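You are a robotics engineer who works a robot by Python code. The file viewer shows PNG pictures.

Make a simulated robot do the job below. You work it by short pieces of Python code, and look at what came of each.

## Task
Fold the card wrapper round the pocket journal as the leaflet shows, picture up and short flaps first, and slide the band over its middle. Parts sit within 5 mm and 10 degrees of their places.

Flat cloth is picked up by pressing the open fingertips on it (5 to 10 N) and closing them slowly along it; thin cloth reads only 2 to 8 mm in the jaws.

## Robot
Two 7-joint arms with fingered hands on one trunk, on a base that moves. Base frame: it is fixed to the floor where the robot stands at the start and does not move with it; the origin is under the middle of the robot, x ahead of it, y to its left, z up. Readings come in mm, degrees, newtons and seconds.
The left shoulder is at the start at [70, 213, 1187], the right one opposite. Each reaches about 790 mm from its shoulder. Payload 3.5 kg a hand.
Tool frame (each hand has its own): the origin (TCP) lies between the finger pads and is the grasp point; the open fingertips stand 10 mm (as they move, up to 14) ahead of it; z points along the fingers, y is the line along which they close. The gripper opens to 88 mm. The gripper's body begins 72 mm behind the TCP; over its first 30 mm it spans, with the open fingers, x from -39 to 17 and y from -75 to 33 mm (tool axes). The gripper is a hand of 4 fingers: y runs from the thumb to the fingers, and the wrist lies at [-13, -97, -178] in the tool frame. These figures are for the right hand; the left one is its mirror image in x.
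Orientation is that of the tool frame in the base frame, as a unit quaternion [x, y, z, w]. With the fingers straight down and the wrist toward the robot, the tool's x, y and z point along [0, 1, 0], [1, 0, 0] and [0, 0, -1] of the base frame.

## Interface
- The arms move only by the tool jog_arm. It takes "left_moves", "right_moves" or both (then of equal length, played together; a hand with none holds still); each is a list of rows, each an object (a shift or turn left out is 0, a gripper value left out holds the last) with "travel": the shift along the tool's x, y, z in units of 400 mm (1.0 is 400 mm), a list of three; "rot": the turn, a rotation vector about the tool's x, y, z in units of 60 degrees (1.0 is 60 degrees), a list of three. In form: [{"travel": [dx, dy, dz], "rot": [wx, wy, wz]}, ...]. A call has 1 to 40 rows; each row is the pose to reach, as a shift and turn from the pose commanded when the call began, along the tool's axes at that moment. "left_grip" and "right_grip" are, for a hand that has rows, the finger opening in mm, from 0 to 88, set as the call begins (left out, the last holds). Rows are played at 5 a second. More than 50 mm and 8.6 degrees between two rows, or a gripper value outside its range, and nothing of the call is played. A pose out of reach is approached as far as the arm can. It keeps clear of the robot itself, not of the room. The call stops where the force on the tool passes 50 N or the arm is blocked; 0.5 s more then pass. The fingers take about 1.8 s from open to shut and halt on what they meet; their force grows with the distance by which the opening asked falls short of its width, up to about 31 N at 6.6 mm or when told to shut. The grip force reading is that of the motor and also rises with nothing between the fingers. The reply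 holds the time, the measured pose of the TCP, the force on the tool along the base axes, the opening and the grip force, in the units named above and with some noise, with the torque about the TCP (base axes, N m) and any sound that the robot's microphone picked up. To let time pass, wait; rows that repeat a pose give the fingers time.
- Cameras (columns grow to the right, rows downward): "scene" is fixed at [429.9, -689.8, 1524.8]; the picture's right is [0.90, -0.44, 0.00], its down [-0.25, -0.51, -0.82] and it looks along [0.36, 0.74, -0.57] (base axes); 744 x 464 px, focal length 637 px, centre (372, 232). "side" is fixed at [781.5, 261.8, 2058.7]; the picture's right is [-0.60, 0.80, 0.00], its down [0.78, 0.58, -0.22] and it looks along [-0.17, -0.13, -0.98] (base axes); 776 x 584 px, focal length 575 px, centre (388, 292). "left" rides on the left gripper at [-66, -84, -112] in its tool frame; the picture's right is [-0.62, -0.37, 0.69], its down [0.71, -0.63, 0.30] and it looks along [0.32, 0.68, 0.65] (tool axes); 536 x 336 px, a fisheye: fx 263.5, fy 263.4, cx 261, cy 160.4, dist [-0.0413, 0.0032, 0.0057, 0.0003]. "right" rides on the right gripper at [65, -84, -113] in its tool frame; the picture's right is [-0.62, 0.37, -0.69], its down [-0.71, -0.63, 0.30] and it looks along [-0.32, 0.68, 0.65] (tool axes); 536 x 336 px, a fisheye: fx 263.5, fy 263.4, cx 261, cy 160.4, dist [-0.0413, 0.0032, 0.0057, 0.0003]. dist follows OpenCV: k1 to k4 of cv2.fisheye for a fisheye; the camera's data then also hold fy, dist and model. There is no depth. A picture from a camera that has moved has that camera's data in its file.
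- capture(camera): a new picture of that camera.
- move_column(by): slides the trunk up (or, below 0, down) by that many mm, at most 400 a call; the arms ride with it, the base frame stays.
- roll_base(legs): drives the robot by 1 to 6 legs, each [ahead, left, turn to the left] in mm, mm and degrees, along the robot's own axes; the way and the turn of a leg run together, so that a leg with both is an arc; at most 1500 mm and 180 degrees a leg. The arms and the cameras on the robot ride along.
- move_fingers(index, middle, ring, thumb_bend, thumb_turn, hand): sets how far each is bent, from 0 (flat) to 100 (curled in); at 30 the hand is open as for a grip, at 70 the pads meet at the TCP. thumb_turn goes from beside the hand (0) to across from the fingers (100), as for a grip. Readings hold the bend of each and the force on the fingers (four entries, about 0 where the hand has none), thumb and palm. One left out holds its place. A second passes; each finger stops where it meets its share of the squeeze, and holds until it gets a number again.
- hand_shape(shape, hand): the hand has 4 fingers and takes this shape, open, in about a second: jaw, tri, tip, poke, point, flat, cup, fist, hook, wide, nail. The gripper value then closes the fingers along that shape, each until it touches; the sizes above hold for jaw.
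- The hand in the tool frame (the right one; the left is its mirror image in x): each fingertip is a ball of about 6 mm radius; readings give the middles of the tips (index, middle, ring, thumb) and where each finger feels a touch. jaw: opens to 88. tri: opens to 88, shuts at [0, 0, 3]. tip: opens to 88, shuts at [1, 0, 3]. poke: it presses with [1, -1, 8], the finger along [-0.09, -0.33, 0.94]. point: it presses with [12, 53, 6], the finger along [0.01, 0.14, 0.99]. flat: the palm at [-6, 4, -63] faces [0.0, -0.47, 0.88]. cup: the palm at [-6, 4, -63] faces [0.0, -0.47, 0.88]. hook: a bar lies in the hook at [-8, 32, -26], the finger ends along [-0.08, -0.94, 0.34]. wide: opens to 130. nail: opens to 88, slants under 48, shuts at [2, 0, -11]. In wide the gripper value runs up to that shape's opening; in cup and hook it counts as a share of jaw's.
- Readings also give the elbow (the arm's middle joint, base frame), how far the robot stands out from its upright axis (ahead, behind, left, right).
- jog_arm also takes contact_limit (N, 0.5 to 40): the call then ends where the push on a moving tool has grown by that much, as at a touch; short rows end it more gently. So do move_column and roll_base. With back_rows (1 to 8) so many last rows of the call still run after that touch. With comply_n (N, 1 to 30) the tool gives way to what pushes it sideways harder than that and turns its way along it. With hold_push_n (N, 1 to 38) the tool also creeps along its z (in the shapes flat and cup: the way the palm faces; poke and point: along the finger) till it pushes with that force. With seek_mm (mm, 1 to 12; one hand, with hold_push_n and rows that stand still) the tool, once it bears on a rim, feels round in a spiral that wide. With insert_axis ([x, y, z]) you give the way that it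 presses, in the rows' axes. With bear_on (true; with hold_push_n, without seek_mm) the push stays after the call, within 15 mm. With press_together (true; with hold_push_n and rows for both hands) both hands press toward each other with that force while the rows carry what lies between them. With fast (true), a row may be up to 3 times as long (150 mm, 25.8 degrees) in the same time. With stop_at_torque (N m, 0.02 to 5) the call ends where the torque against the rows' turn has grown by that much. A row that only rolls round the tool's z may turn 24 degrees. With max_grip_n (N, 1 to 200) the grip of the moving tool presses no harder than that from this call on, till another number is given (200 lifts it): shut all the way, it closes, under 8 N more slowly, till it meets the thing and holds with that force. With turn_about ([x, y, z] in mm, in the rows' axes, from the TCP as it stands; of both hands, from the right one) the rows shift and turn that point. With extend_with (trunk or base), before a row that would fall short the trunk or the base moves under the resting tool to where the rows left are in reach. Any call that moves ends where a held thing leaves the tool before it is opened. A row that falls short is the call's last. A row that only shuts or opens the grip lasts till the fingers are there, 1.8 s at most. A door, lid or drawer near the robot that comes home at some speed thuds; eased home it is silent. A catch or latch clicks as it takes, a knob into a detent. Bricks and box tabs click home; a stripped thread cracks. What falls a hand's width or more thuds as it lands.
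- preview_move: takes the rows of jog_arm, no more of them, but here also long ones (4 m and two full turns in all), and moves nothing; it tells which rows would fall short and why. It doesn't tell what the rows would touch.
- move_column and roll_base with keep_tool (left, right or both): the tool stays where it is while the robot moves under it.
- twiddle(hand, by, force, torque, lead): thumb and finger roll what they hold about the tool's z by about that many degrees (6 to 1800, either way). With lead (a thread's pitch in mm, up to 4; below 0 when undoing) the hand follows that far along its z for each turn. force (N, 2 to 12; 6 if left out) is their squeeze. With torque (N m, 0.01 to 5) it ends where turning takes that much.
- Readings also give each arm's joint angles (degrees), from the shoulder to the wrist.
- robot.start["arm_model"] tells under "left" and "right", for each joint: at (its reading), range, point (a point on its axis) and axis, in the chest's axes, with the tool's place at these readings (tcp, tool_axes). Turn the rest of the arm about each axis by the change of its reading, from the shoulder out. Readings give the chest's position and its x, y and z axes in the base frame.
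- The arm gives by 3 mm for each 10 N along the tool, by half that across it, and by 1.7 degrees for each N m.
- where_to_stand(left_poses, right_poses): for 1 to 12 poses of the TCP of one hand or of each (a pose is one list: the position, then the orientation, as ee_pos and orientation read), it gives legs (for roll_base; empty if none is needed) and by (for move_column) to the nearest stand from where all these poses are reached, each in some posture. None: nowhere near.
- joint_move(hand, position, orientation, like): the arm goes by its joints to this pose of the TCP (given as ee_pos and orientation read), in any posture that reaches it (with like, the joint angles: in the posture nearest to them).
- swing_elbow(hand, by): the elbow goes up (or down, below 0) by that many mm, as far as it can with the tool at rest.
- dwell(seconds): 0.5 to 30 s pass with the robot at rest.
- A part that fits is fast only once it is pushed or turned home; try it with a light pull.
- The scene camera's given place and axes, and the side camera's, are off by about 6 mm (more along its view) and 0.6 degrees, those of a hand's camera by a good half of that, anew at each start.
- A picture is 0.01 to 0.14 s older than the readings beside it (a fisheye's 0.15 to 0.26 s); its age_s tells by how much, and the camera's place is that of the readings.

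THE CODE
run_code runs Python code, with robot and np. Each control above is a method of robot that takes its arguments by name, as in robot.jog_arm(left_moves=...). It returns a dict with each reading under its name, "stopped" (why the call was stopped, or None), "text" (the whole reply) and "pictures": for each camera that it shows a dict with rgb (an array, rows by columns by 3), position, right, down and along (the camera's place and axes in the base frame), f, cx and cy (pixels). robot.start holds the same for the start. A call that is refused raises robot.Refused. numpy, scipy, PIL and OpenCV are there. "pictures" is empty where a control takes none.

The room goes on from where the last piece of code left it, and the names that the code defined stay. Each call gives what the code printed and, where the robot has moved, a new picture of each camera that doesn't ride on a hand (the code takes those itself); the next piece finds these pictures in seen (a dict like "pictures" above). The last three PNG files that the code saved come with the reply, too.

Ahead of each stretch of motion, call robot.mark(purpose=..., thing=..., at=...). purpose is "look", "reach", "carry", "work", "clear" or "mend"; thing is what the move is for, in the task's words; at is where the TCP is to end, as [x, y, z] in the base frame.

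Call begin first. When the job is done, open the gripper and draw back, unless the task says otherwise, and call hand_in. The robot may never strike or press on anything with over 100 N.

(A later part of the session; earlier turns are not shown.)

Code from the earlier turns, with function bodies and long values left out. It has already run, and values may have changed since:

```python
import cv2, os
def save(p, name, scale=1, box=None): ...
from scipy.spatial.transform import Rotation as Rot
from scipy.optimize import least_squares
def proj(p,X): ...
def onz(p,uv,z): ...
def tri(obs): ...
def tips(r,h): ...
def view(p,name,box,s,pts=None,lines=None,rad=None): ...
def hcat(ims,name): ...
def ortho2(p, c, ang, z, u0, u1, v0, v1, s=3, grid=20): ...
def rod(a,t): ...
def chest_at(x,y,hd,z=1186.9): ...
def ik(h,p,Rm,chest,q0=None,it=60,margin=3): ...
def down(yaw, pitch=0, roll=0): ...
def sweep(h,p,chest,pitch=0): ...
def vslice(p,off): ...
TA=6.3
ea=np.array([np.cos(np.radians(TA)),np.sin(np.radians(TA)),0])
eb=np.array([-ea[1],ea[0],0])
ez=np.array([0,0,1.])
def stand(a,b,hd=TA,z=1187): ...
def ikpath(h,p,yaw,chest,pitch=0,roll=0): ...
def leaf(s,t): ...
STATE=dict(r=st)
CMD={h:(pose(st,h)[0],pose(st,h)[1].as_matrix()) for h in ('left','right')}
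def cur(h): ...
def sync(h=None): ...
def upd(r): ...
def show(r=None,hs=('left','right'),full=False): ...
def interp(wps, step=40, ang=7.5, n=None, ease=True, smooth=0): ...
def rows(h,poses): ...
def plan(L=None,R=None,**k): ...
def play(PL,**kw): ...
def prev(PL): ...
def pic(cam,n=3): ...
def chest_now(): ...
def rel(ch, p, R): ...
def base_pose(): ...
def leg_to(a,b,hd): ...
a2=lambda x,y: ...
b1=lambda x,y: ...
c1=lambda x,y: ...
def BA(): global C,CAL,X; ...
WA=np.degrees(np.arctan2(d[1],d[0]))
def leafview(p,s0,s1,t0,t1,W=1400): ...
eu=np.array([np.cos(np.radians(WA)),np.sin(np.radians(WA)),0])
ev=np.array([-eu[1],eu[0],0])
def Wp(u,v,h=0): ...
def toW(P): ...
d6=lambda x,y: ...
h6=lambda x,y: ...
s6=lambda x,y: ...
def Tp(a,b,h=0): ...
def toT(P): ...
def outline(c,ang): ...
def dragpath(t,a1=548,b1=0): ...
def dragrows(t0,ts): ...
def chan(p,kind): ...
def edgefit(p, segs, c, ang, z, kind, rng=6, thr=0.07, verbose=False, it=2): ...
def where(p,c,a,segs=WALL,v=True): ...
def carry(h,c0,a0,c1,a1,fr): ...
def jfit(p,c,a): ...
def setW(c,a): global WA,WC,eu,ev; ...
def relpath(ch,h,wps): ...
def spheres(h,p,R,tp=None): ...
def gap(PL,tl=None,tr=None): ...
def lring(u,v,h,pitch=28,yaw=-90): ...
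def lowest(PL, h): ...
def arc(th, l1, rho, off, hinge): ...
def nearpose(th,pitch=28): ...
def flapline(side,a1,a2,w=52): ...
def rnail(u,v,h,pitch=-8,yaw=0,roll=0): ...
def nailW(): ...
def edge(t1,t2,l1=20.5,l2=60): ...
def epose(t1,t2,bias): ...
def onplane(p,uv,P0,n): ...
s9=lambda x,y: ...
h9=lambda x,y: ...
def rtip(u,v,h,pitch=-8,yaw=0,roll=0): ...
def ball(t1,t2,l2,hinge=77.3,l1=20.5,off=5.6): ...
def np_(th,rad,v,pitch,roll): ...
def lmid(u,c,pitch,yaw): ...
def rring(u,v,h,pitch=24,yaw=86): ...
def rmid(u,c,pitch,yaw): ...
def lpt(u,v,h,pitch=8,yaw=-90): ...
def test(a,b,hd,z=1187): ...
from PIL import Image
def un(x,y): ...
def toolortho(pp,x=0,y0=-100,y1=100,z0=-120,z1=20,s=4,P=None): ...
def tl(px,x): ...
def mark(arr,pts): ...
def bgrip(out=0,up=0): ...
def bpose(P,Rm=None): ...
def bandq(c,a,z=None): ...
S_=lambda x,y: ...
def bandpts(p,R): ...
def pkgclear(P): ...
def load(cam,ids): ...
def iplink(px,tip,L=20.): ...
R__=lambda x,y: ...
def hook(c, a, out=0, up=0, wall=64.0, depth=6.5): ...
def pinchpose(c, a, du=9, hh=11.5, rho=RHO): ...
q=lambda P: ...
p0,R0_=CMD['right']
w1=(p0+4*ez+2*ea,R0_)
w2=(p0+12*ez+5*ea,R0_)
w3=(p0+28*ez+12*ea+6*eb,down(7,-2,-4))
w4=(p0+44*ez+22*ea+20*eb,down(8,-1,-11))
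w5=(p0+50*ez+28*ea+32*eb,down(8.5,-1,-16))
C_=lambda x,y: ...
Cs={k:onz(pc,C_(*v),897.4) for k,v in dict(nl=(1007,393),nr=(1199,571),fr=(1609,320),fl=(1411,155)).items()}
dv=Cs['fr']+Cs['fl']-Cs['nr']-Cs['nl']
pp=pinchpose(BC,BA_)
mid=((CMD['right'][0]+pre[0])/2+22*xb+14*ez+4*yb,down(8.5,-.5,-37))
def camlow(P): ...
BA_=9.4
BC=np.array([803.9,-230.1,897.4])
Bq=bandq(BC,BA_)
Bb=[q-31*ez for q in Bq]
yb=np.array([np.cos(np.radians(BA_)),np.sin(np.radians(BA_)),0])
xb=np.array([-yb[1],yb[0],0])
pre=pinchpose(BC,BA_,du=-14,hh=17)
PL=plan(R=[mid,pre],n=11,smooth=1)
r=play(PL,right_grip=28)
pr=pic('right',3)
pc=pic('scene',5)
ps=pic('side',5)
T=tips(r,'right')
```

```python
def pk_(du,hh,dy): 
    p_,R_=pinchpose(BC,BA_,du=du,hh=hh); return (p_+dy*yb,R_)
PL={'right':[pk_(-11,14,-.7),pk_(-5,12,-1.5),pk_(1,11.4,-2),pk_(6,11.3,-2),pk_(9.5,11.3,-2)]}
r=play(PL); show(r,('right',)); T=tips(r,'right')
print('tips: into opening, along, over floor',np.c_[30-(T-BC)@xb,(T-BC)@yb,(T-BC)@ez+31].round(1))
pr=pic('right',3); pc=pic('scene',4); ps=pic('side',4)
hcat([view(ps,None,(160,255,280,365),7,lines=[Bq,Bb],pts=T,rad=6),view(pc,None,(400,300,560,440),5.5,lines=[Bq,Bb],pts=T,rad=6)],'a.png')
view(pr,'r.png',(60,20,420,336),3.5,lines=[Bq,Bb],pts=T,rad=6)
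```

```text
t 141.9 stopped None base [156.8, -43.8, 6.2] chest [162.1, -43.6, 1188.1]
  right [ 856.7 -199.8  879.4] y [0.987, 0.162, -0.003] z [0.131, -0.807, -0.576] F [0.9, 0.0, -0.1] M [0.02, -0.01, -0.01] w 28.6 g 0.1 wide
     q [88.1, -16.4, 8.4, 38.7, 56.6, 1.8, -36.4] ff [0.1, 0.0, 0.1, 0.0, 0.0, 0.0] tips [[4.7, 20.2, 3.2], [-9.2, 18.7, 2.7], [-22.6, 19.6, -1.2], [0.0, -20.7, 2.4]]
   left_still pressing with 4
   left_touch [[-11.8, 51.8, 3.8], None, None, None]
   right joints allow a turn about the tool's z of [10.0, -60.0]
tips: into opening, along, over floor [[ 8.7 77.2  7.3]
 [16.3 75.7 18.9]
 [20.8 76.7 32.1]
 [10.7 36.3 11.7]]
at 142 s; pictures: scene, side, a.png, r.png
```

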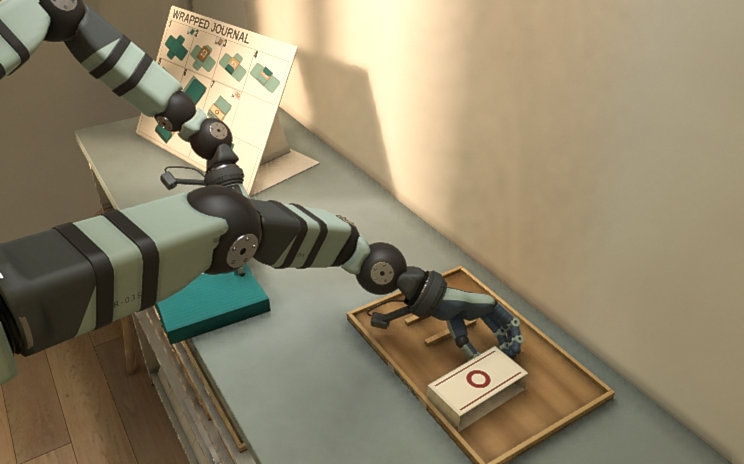

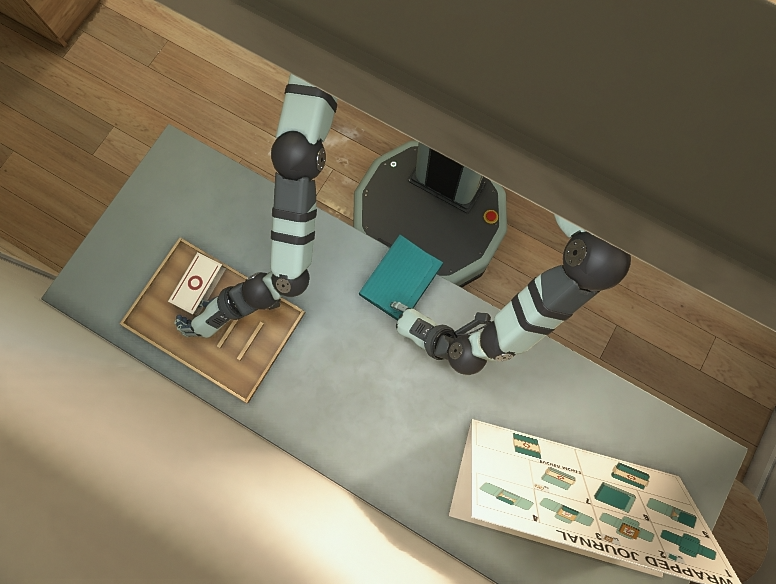

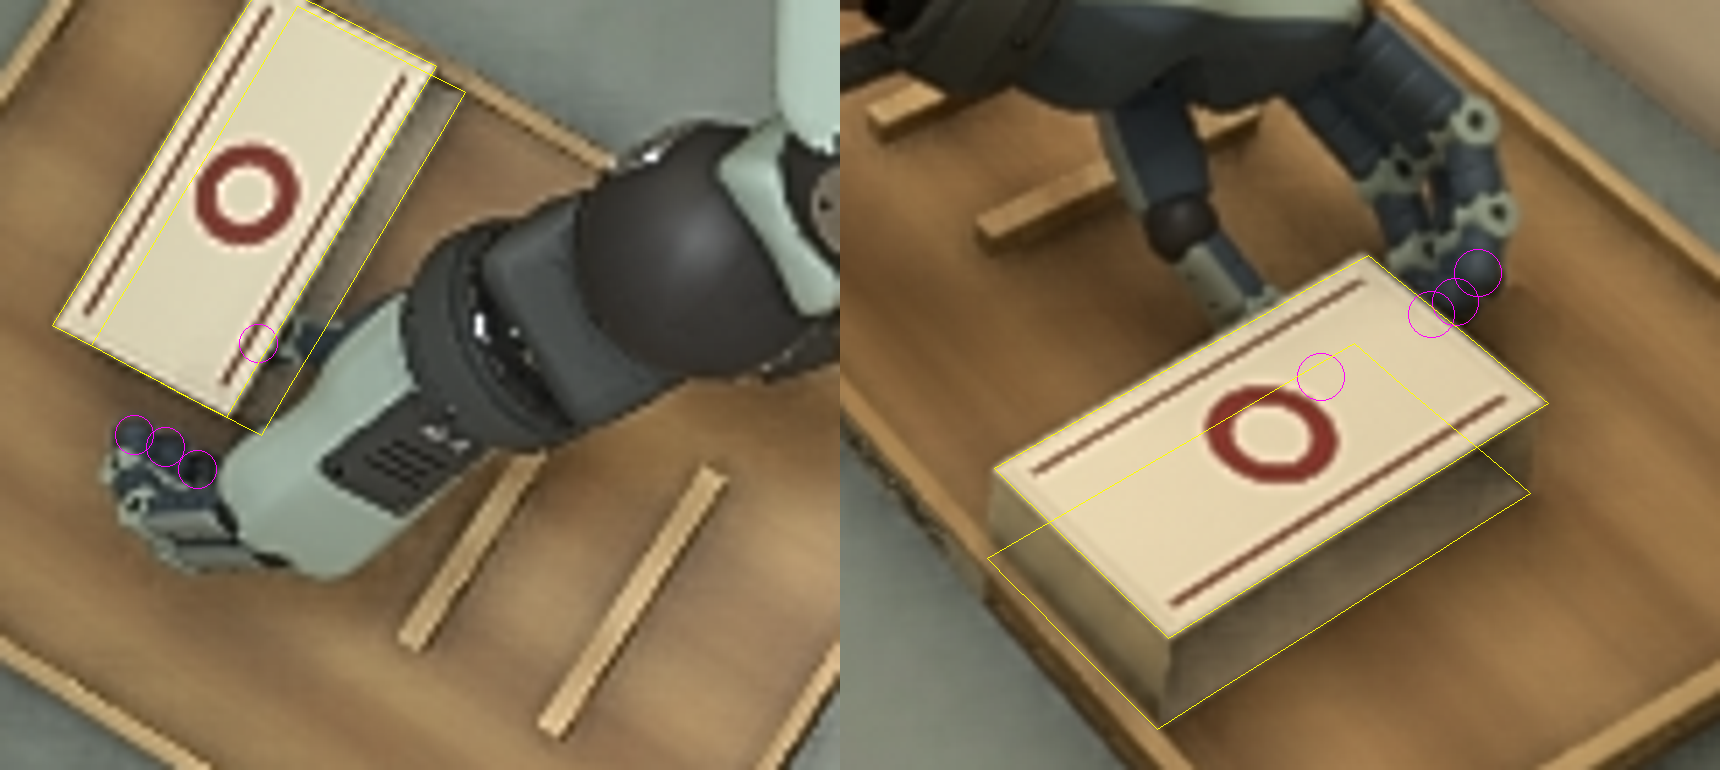

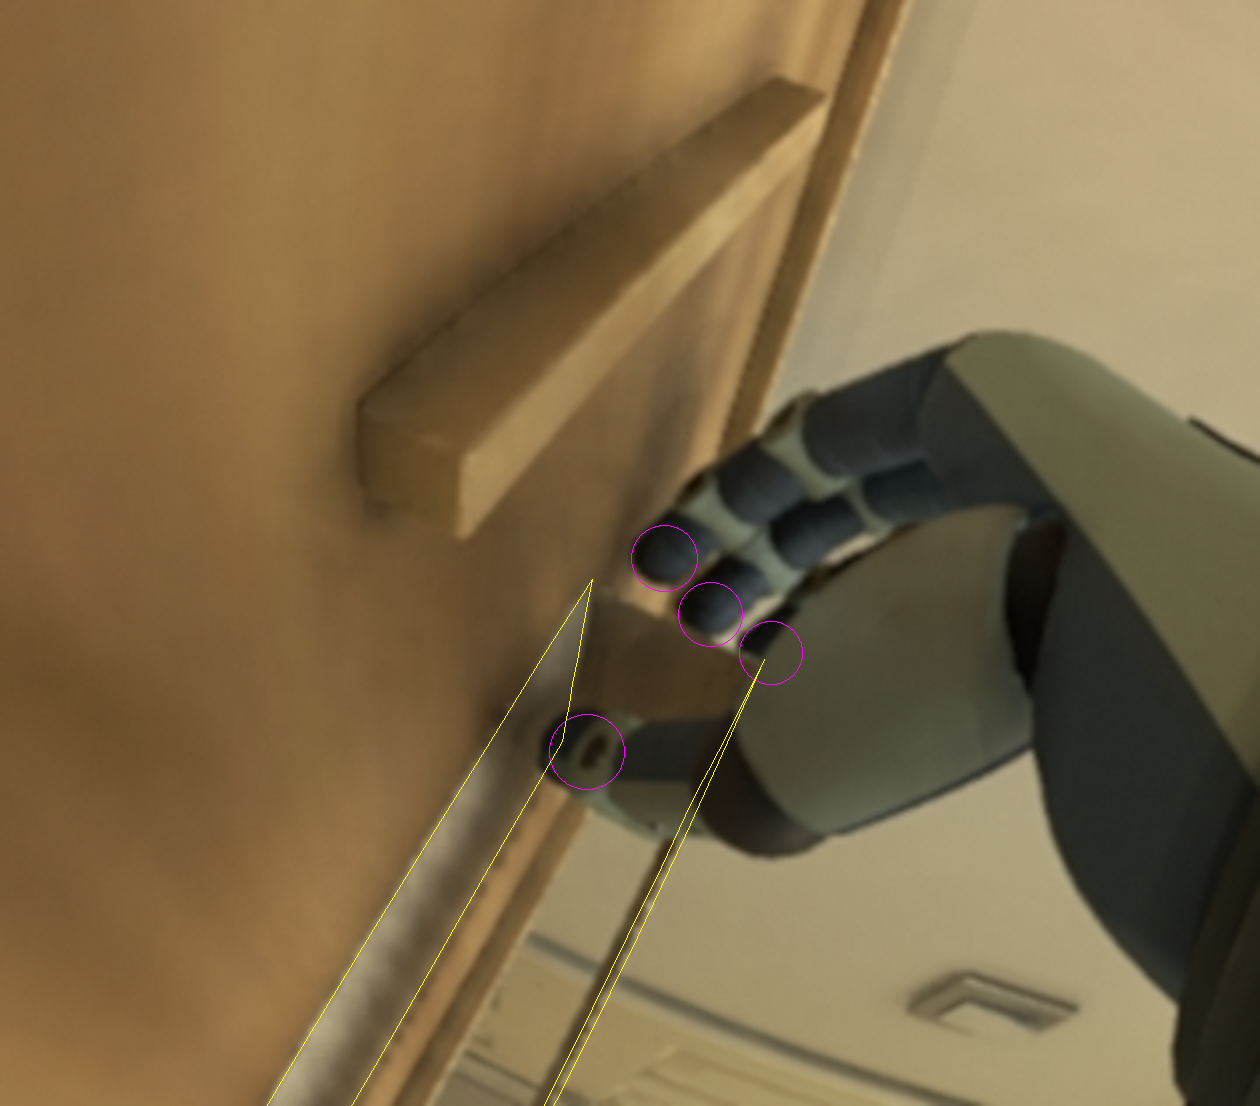

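```python
r=play({'right':[pk_(9.3,11.6,-.5)]+[pk_(9.3,11.8,.3)]*7},right_grip=0,max_grip_n=20); show(r,('right',)); T=tips(r,'right')
print('tips: into opening, along, over floor',np.c_[30-(T-BC)@xb,(T-BC)@yb,(T-BC)@ez+31].round(1))
pr=pic('right',3); pc=pic('scene',4); ps=pic('side',4)
hcat([view(ps,None,(160,245,280,355),7,lines=[Bq,Bb],pts=T,rad=6),view(pc,None,(400,300,560,440),5.5,lines=[Bq,Bb],pts=T,rad=6)],'a.png')
view(pr,'r.png',(60,20,420,336),3.5,lines=[Bq,Bb],pts=T,rad=6)
```

```text
t 144.0 stopped None base [156.8, -43.7, 6.2] chest [162.1, -43.6, 1188.1]
  right [ 859.7 -198.4  881.2] y [0.987, 0.163, -0.004] z [0.131, -0.806, -0.577] F [0.4, 0.1, 0.7] M [0.01, 0.08, 0.07] w 0.0 g 20.5 wide
     q [87.6, -16.5, 8.0, 37.3, 56.4, 1.1, -37.1] ff [9.1, 7.3, 3.1, 0.0, 18.6, 0.1] tips [[3.9, 4.1, 3.3], [-12.4, 2.9, 2.9], [-23.2, 2.9, -0.1], [0.2, -5.2, 1.8]]
   left_mean force [-0.13, -0.11, 3.47]
   left_still pressing with 4
   left_touch [[-12.1, 51.8, 4.0], None, None, None]
   right_mean force [0.2, -0.2, 0.24]
   right_touch [[5.4, 0.9, 2.8], [-10.6, -0.6, 3.2], [-22.2, -0.9, -0.5], [0.0, -1.5, 2.3]]
   right joints allow a turn about the tool's z of [10.0, -60.0]
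tips: into opening, along, over floor [[ 8.3 64.3  9.7]
 [17.4 63.2 23.2]
 [21.1 63.2 33.8]
 [ 9.2 55.  13.6]]
at 144 s; pictures: scene, side, a.png, r.png
```

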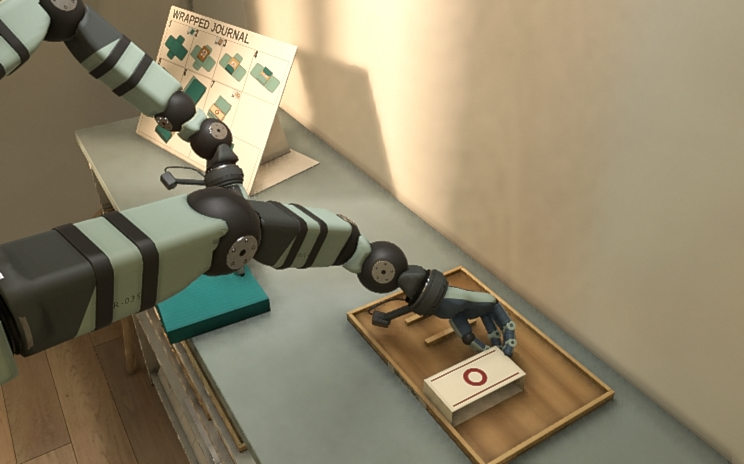

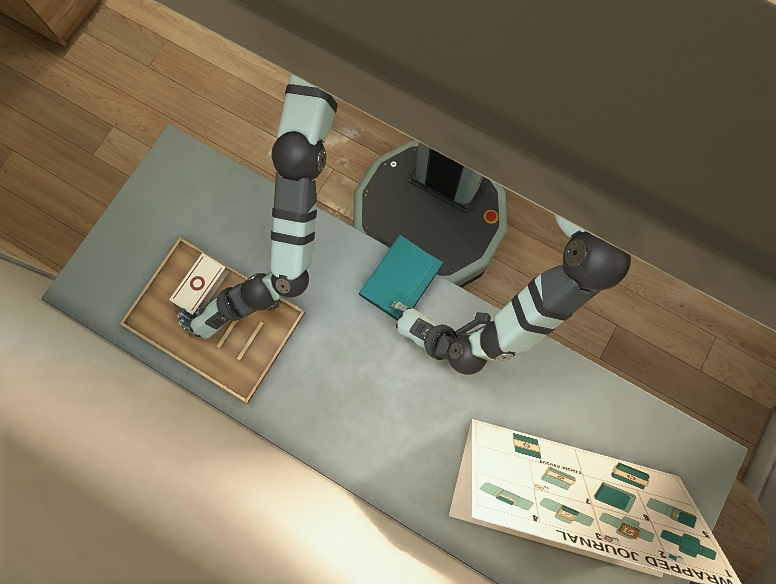

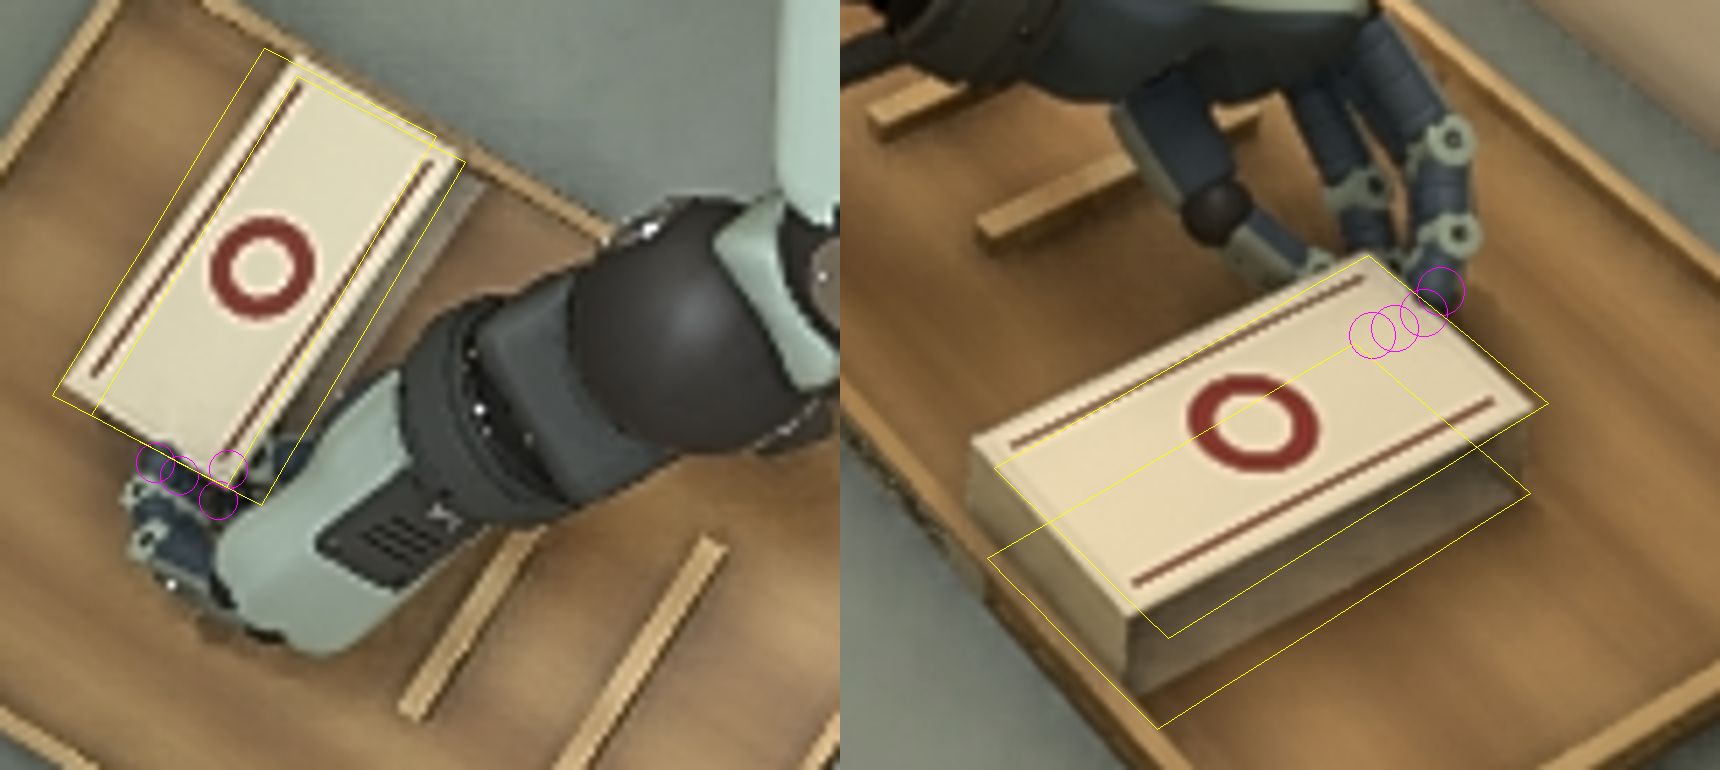

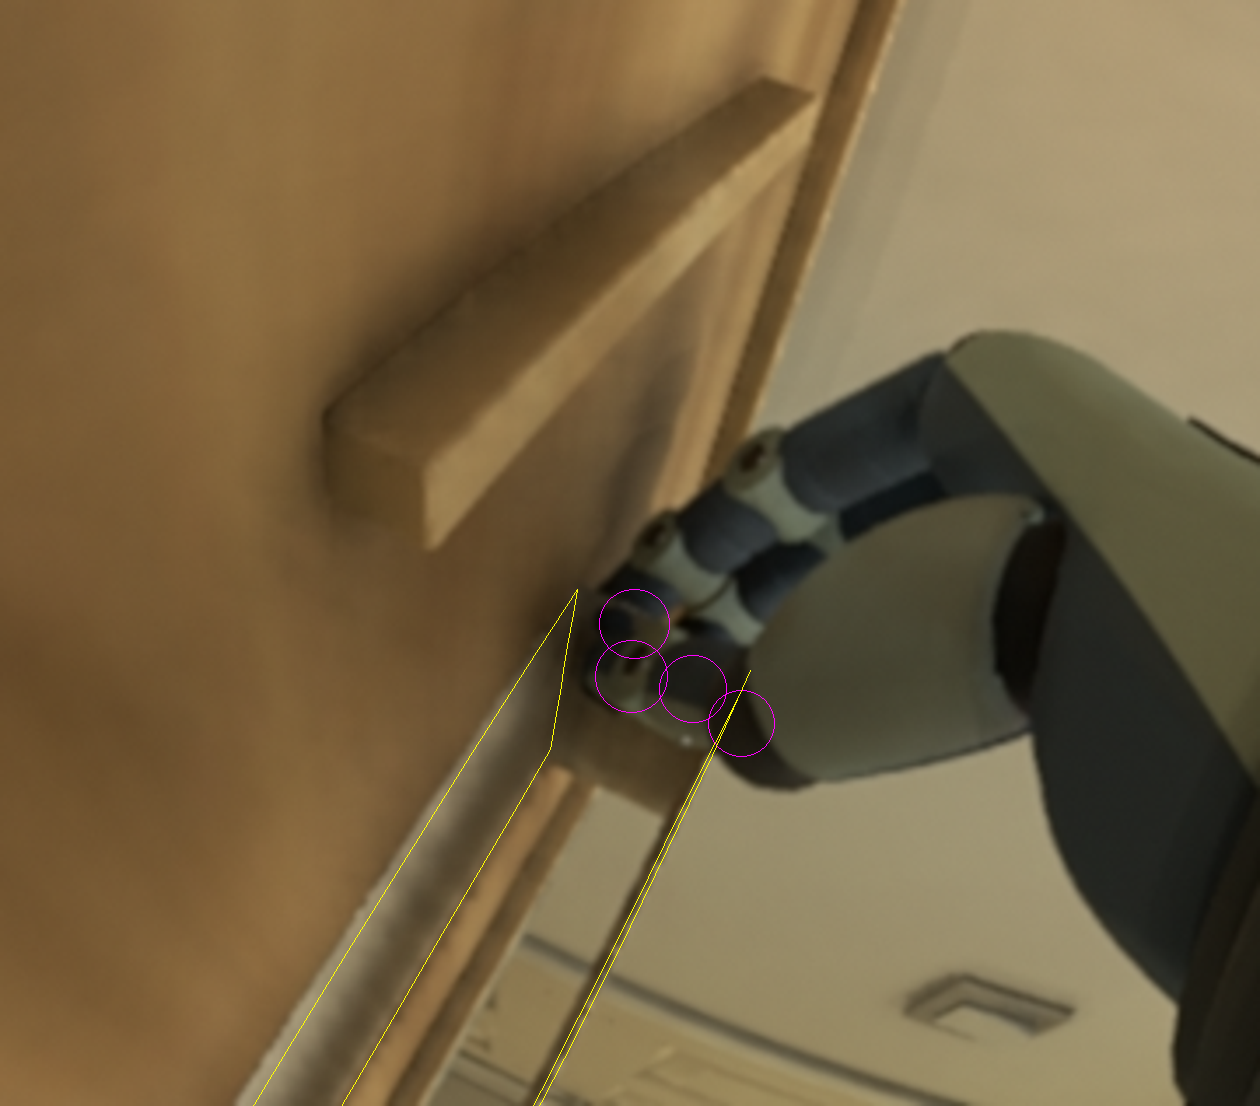

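```python
p0,R0_=CMD['right']
robot.mark(purpose='carry',thing='band',at=pinchpose(Wp(-122,0,28),WA+90)[0].round().tolist())
r=play({'right':[(p0+z*ez+f*yb,R0_) for z,f in ((3,1),(9,1.5),(19,0),(31,-5),(41,-11),(46,-15))]}); show(r); T=tips(r,'right')
pr=pic('right',4); pc=pic('scene',6); ps=pic('side',6)
hcat([view(ps,None,(150,225,270,345),7),view(pc,None,(400,290,560,430),6)],'a.png')
view(pr,'r.png',(60,20,420,336),3.5)
```

```text
t 146.0 stopped None base [156.8, -43.7, 6.2] chest [162.0, -43.6, 1188.1]
  left [605.8 179.  881. ] y [0.038, -0.988, 0.152] z [0.005, -0.151, -0.988] F [-1.1, 0.2, 4.5] M [-0.21, 0.03, 0.01] w 80.3 g 0.1 point
     q [113.7, 34.6, 18.4, 92.4, -14.1, -40.0, -106.2] ff [3.8, 0.1, 0.0, 0.0, 0.0, 0.0] tips [[-12.6, 53.3, -0.1], [7.1, -6.3, -47.8], [21.2, -8.4, -52.6], [-15.2, 25.9, -22.2]]
  right [ 844.7 -201.   925.2] y [0.987, 0.162, -0.003] z [0.131, -0.807, -0.576] F [0.2, -0.8, -1.0] M [0.04, 0.02, -0.01] w 0.0 g 20.0 wide
     q [100.6, -14.9, 13.3, 55.6, 58.5, 4.7, -32.6] ff [13.2, 6.1, 0.9, 0.1, 20.2, 0.0] tips [[6.1, 5.2, 2.7], [-11.0, 1.1, 2.7], [-22.6, -1.6, -0.4], [1.9, -5.0, 1.7]]
   left_still pressing with 4
   left_touch [[-12.0, 52.1, 3.5], None, None, None]
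   right_touch [[7.3, 1.7, 3.8], [-9.9, -2.3, 2.7], [-20.0, -3.5, 0.0], [0.5, -2.0, 2.0]]
   right joints allow a turn about the tool's z of [20.0, -70.0]
at 146 s; pictures: scene, side, a.png, r.png
```

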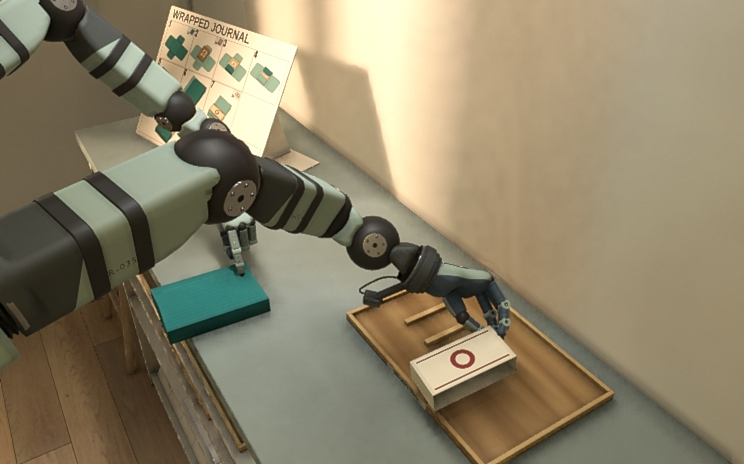

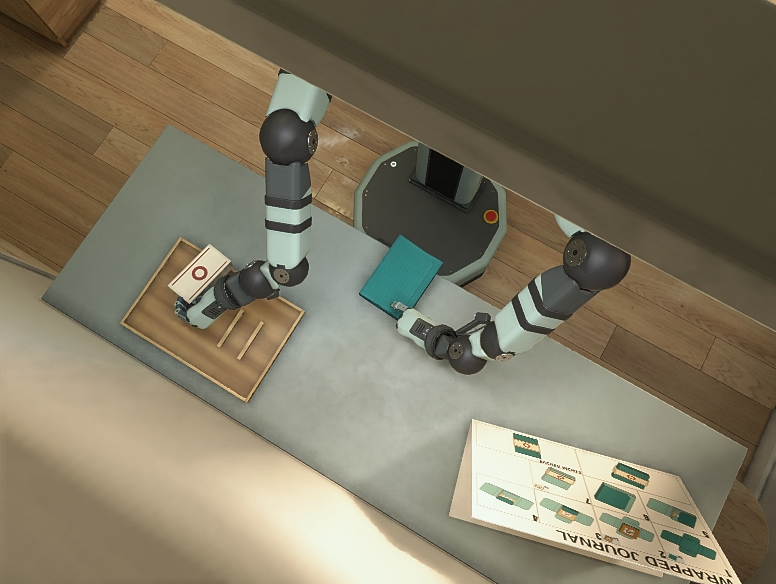

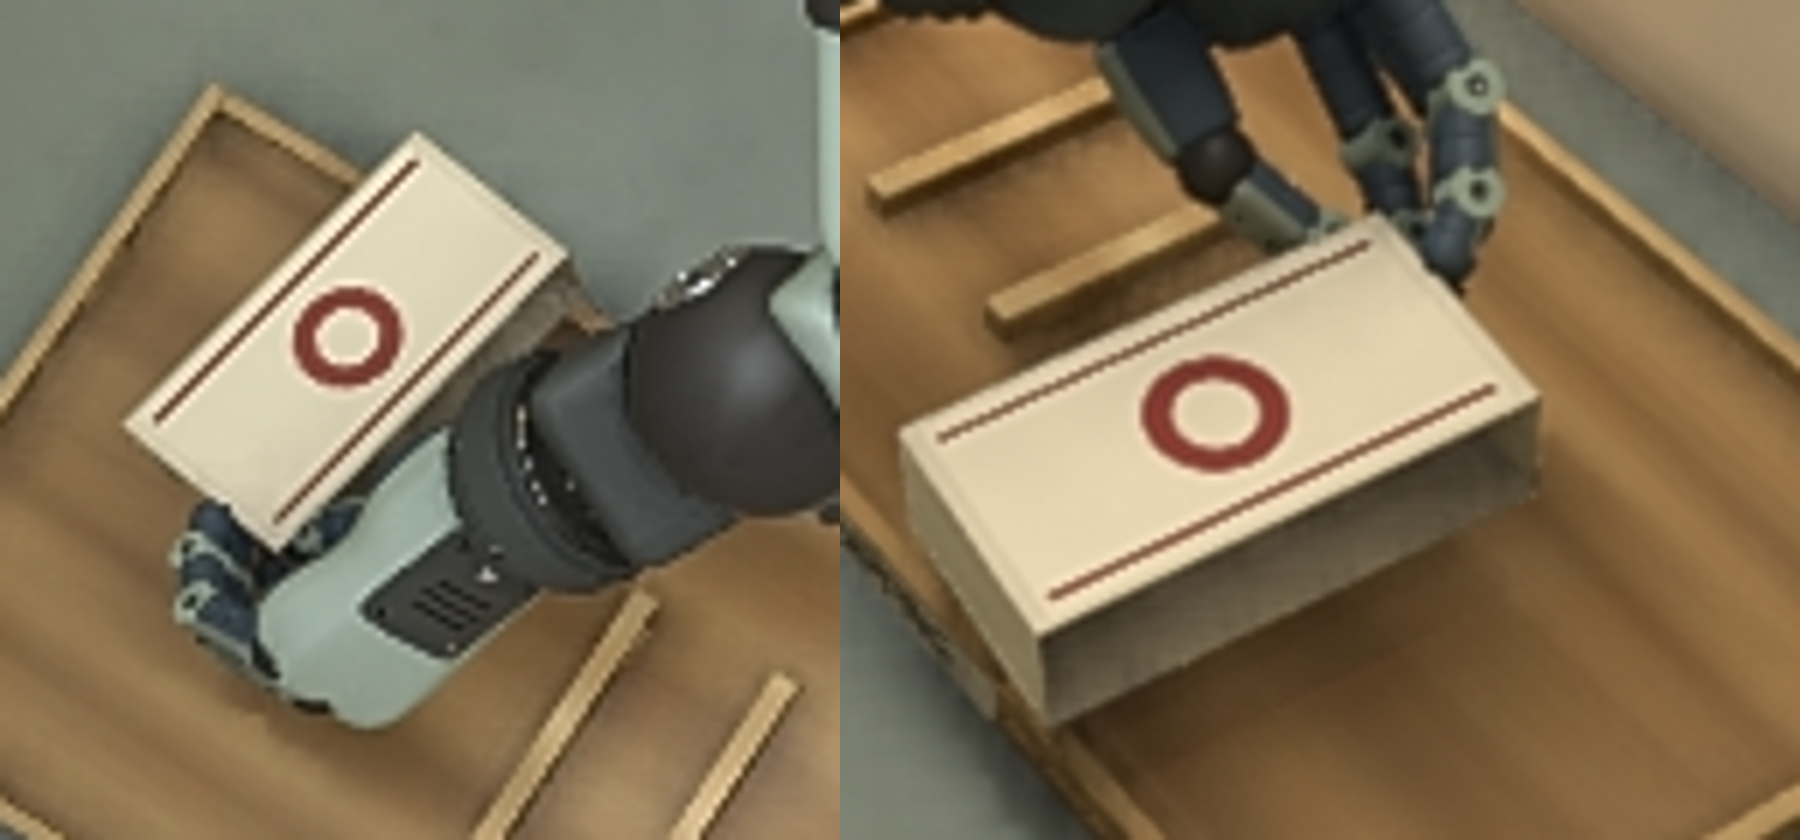

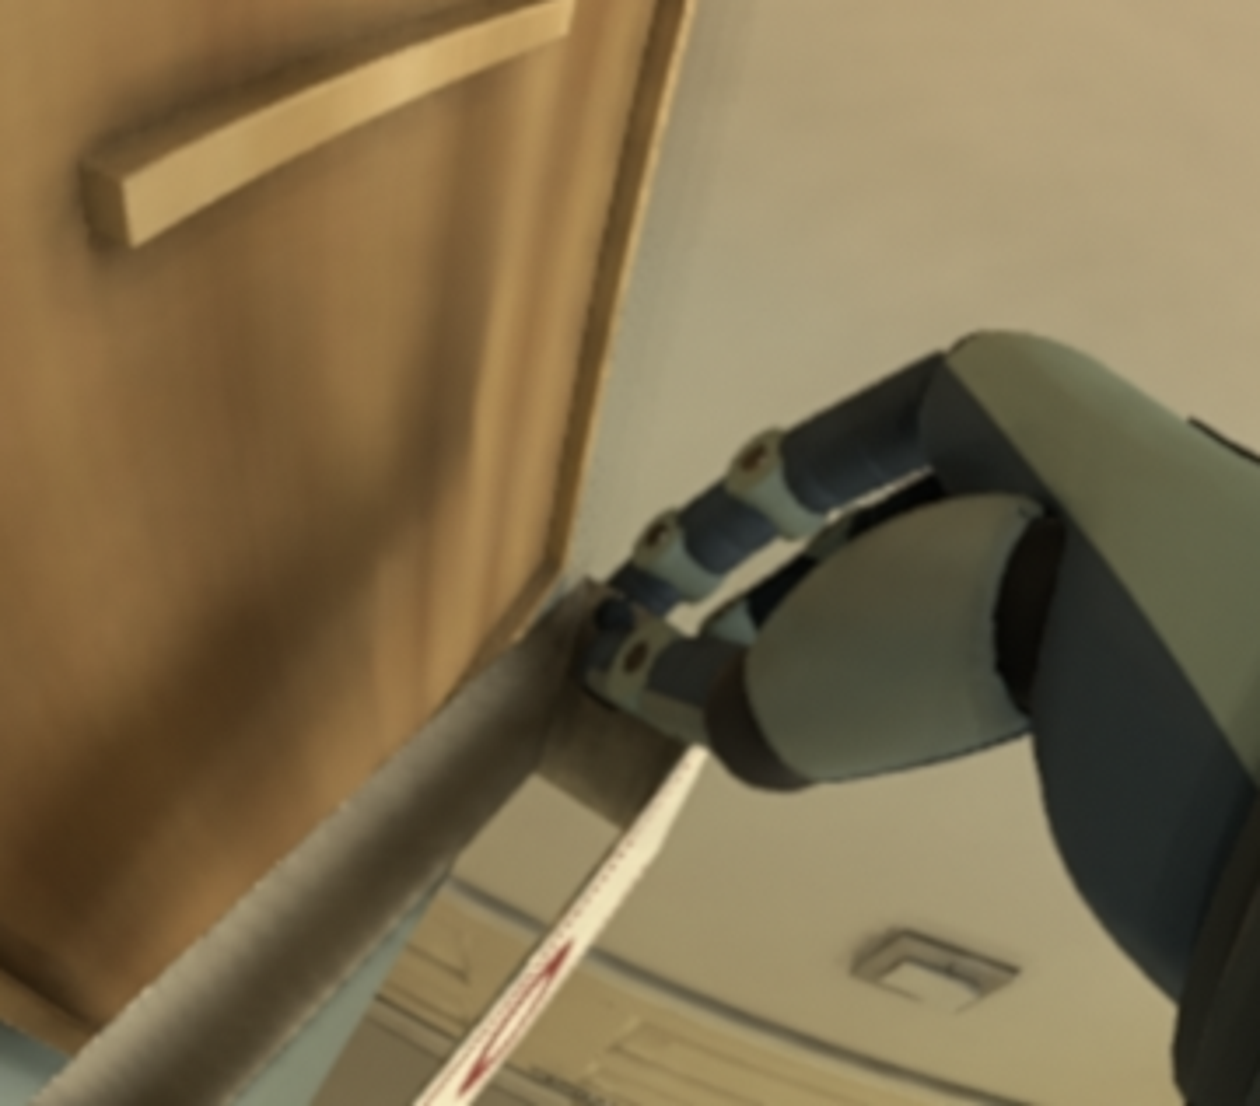

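```python
def bpt(B,q): return B[0]+np.atleast_2d(q)@B[1].T     # band frame: x toward trailing opening, y toward pinched wall, z down; origin top centre
def fitpts(B0,obs,w=None):
    def f(x):
        B=(B0[0]+x[:3],Rot.from_rotvec(x[3:]/100).as_matrix()@B0[1])
        return np.concatenate([proj(p_,bpt(B,q))[0]-np.array(uv) for p_,q,uv in obs])
    s=least_squares(f,np.zeros(6),loss='soft_l1'); x=s.x
    return (B0[0]+x[:3],Rot.from_rotvec(x[3:]/100).as_matrix()@B0[1]),s.fun.round(1)
HL=59.6
K=dict(nl=(30,-HL,0),nr=(-30,-HL,0),fr=(-30,HL,0),fl=(30,HL,0),bnr=(-30,-HL,31),bfr=(-30,HL,31),bnl=(30,-HL,31),bfl=(30,HL,31))
S_=lambda x,y:(150+x/7,225+y/7); C_=lambda x,y:(400+(x-840)/6,290+y/6)
obs=[(ps,K[k],S_(*v)) for k,v in dict(nr=(417,130),nl=(568,251),fr=(124,424),fl=(276,552)).items()]+[(pc,K[k],C_(*v)) for k,v in dict(nl=(899,433),nr=(1039,634),fr=(1541,396),fl=(1378,213),bnr=(1049,727),bfr=(1540,495)).items()]
B1,e=fitpts((BC+45*ez,down(0)),obs); print(B1[0],e)
def ang(Rm,yaw=0): return np.degrees(Rot.from_matrix(down(yaw).T@Rm).as_rotvec()).round(1)
print('rot vs level (about x,y,z of band)',ang(B1[1],BA_))
def inhand(B): p_,R_=cur('right'); return (R_.T@(B[0]-p_),R_.T@B[1])
H1=inhand(B1); print(H1[0],H1[1].round(3))
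p_,R_=cur('right'); print('tips in band frame',((tips(STATE['r'],'right')-B1[0])@B1[1]).round(1))
def wire(B): 
    t=bpt(B,[K[k] for k in ('nl','nr','fr','fl','nl')]); b=bpt(B,[K[k] for k in ('bnl','bnr','bfr','bfl','bnl')]); return [t,b]+[[t[i],b[i]] for i in range(4)]
view(pr,'r.png',(60,20,420,336),3.5,lines=wire(B1))
# texture of the top
def topview(p_,B,s=5):
    xs=np.arange(-34,34,1/s)+.5/s; ys=np.arange(-64,64,1/s)+.5/s; Xg,Yg=np.meshgrid(xs,ys,indexing='ij')
    uv=proj(p_,bpt(B,np.c_[Xg.ravel(),Yg.ravel(),0*Xg.ravel()]))-.5
    return cv2.remap(p_['rgb'],uv[:,0].reshape(Xg.shape).astype('f4'),uv[:,1].reshape(Xg.shape).astype('f4'),cv2.INTER_CUBIC)
hcat([Image.fromarray(topview(ps,B1)),Image.fromarray(topview(pc,B1))],'a.png')
```

```text
[ 782.3 -220.2  934.3] [-0.2 -0.1  0.2 -0.1 -0.3  0.3  0.2  0.1 -0.1 -0.2 -0.2  0.   0.2 -0.1  0.4  0.2 -0.2  0.4 -0.1 -0.3]
rot vs level (about x,y,z of band) [-7.9 -0.6 10.6]
[-12.4 -64.7   2.1] [[ 0.6 -0.2  0.8]
 [ 0.2  1.   0.1]
 [-0.8  0.1  0.6]]
tips in band frame [[22.7 64.  24.7]
 [12.3 63.8 10.6]
 [ 7.8 63.5 -0.9]
 [19.3 54.9 19.4]]
at 146 s; pictures: r.png, a.png
```

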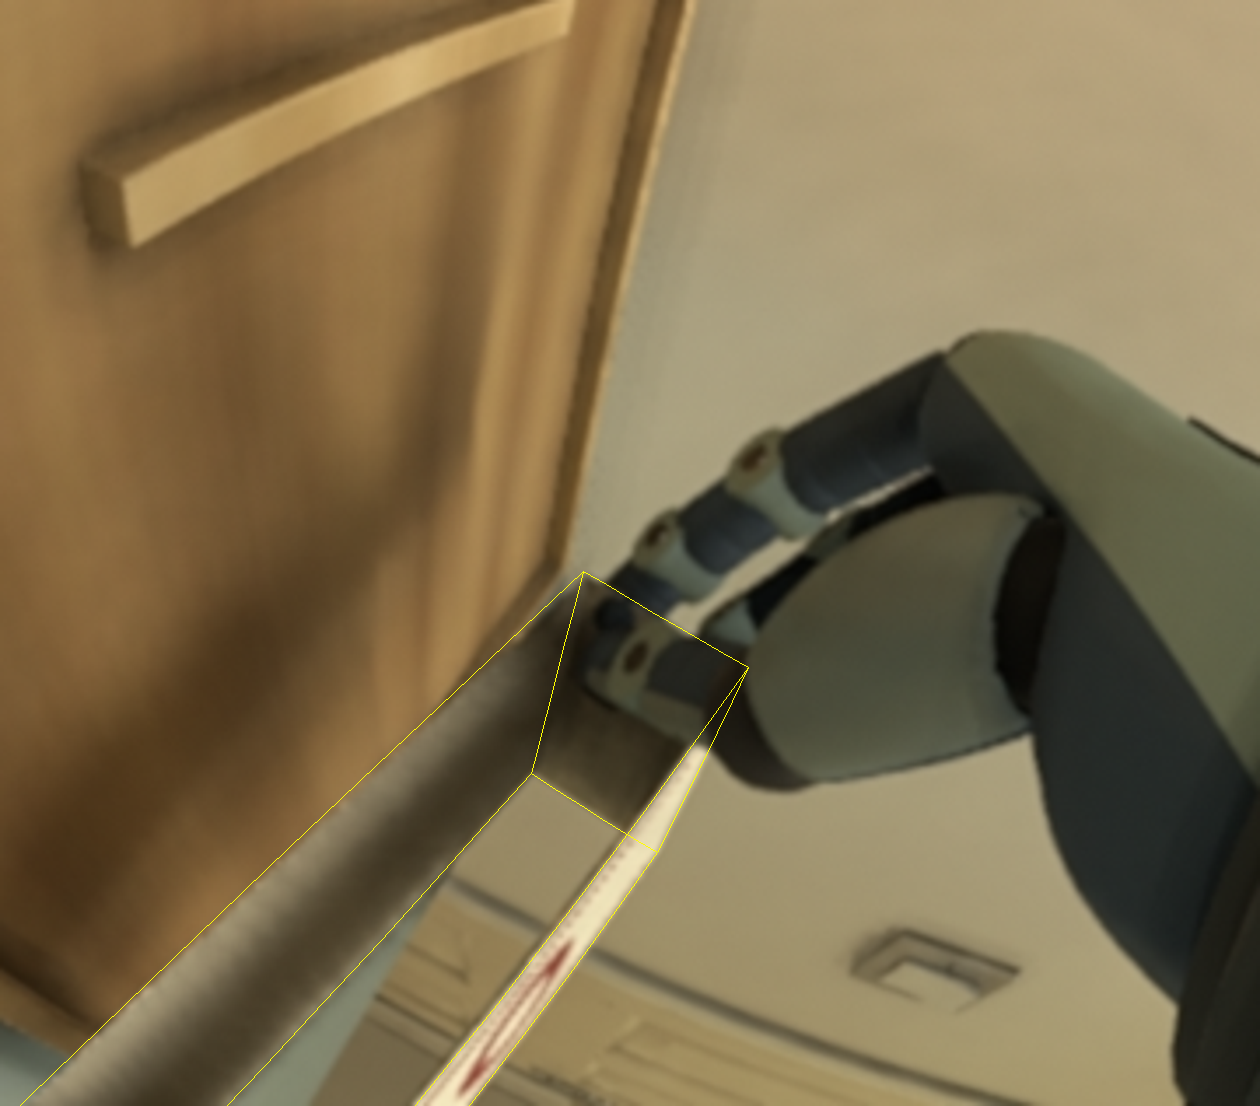

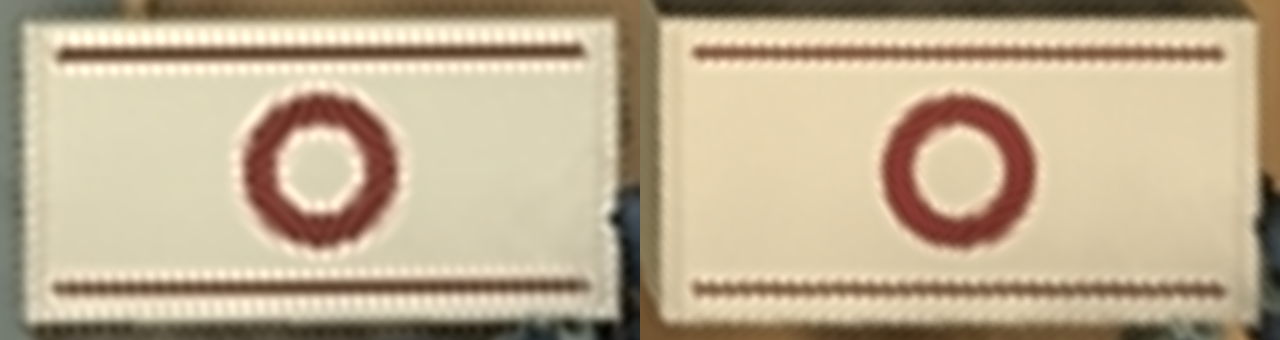

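```python
HH=H1
def hpose(B,H=None):
    H=H or HH; R_=B[1]@H[1].T; return (B[0]-R_@H[0],R_)
def bslide(u,v=0,h=27.1,yaw=0,pitch=0,roll=0):
    # pitch>0: nose down; roll>0: left side up; yaw>0: turned left
    Rm=rod(ez,np.radians(yaw))@rod(ev,np.radians(pitch))@rod(eu,np.radians(roll))@down(WA+90)
    return (Wp(u,v,h),Rm)
S0_,S1_=hpose(bslide(-122)),hpose(bslide(-64))
for S in (S0_,S1_):
    print('tcp',toW(S[0]).round(),'wrist',(S[0]+S[1]@[-13,-97,-178]).round(),'cam',toW(S[0]+S[1]@[65,-84,-113]).round())
push=[(Wp(u,0,34),down(WA+80,0,-40)) for u in (-100,-36)]
qR=STATE['r']['right_joint angles']; qL=STATE['r']['left_joint angles']
for a_,b_,hd in [(60,-20,6),(60,40,6),(30,0,6),(30,60,6),(0,40,6),(60,80,-5),(30,100,0),(60,0,20),(40,60,-10)]:
    ch=stand(a_,b_,hd)
    ql,el,_=ik('left',*CMD['left'],ch,qL); q0,e0,pt=ik('right',*S0_,ch,[110,20,20,100,0,0,-90]); q1,e1,_=ik('right',*S1_,ch,q0)
    wr=ch[1].T@(S0_[0]+S0_[1]@[-13,-97,-178]-ch[0])
    print((a_,b_,hd),'L',ql.round().astype(int),round(el),'R',q0.round().astype(int),round(e0),q1.round().astype(int),round(e1),'wrist',wr.round())
```

```text
tcp [-143.   60.   10.] wrist [278.  50. 999.] cam [-255.  -44.   36.]
tcp [-85.  60.  10.] wrist [336.  53. 999.] cam [-197.  -44.   36.]
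(60, -20, 6) L [ 98  24  31  60 -15 -54 -96] 0 R [102 -20  51 117  33  63 -88] 0 [109 -20  40 112  11  54 -97] 0 wrist [ 222.   41. -188.]
(60, 40, 6) L [ 98  18  34  61 -13 -49 -93] 0 R [ 104  -10   38  128    2   69 -114] 0 [ 111  -14   29  121  -11   58 -113] 0 wrist [ 222.  -19. -188.]
(30, 0, 6) L [ 92  18  36  45 -14 -61 -94] 0 R [ 106  -16   43  118   14   61 -100] 0 [ 110  -16   34  110    0   50 -105] 0 wrist [ 252.   21. -188.]
(30, 60, 6) L [ 91  11  38  45 -12 -57 -91] 0 R [ 106   -7   30  126  -18   63 -129] 0 [ 108   -3   28  118  -17   52 -127] 0 wrist [ 252.  -39. -188.]
(0, 40, 6) L [  80    2   46   11    0  -76 -101] 1 R [ 107   -8   33  120   -8   57 -119] 0 [ 108   -7   29  111  -12   46 -120] 0 wrist [ 282.  -19. -188.]
(60, 80, -5) L [104  29  29  76 -13 -39 -93] 0 R [ 102  -10   33  126  -22   60 -141] 0 [ 104   -6   34  117  -16   48 -136] 0 wrist [ 230.  -16. -188.]
(30, 100, 0) L [ 95  17  36  55 -12 -48 -89] 0 R [ 102   -1   28  127  -31   56 -149] 0 [ 105    1   29  118  -22   45 -139] 0 wrist [ 259.  -52. -188.]
(60, 0, 20) L [ 84  -3  41  25 -10 -71 -95] 0 R [ 79  10  66 128  55  80 -97] 0 [110  -9  33 125  15  66 -89] 0 wrist [ 220.  -34. -188.]
(40, 60, -10) L [106  37  25  75 -14 -42 -94] 0 R [ 105  -16   39  118  -10   53 -129] 0 [ 105  -15   37  108  -11   41 -128] 0 wrist [ 244.   29. -188.]
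at 146 s; pictures: none, as the robot has not moved
```

```python
def after(ch,P):
    c0=chest_now(); M=ch[1]@c0[1].T; return (ch[0]+M@(P[0]-c0[0]),M@P[1])
def carryway(P0):
    return [hpose(bslide(-40,-120,85,yaw=-48)),hpose(bslide(-125,-55,55,yaw=-18)),hpose(bslide(-135,-5,30)),S0_]
for a_,b_,hd in [(60,-20,6.2),(50,40,6.2),(30,20,6.2),(50,80,0),(40,60,-5),(50,100,-10),(40,130,-10)]:
    ch=stand(a_,b_,hd,1188); P0=after(ch,CMD['right'])
    way=carryway(P0)+[S1_]+push[::-1][:0]
    ps_=relpath(ch,'right',way)
    t=robot.preview_move(right_moves=rows('right',ps_))['text'].split('\n')[0]
    t2=robot.preview_move(left_moves=rows('left',relpath(ch,'left',[CMD['left']])))['text'].split('\n')[0]
    print((a_,b_,hd),'band after drive',toW(P0[0]+P0[1]@HH[0]).round(),'| R:',t[:230],'| L:',t2[:120])
```

```text
(60, -20, 6.2) band after drive [ 132. -301.   74.] | R: every row is in reach | L: every row is in reach
(50, 40, 6.2) band after drive [ 117. -242.   74.] | R: every row is in reach | L: every row is in reach
(30, 20, 6.2) band after drive [  99. -263.   74.] | R: every row is in reach | L: every row is in reach
(50, 80, 0) band after drive [  89. -267.   74.] | R: every row is in reach | L: every row is in reach
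(40, 60, -5) band after drive [  55. -338.   74.] | R: every row is in reach | L: every row is in reach
(50, 100, -10) band after drive [  33. -345.   74.] | R: every row is in reach | L: every row is in reach
(40, 130, -10) band after drive [  20. -315.   74.] | R: every row is in reach | L: every row is in reach
at 146 s; pictures: scene, side
```

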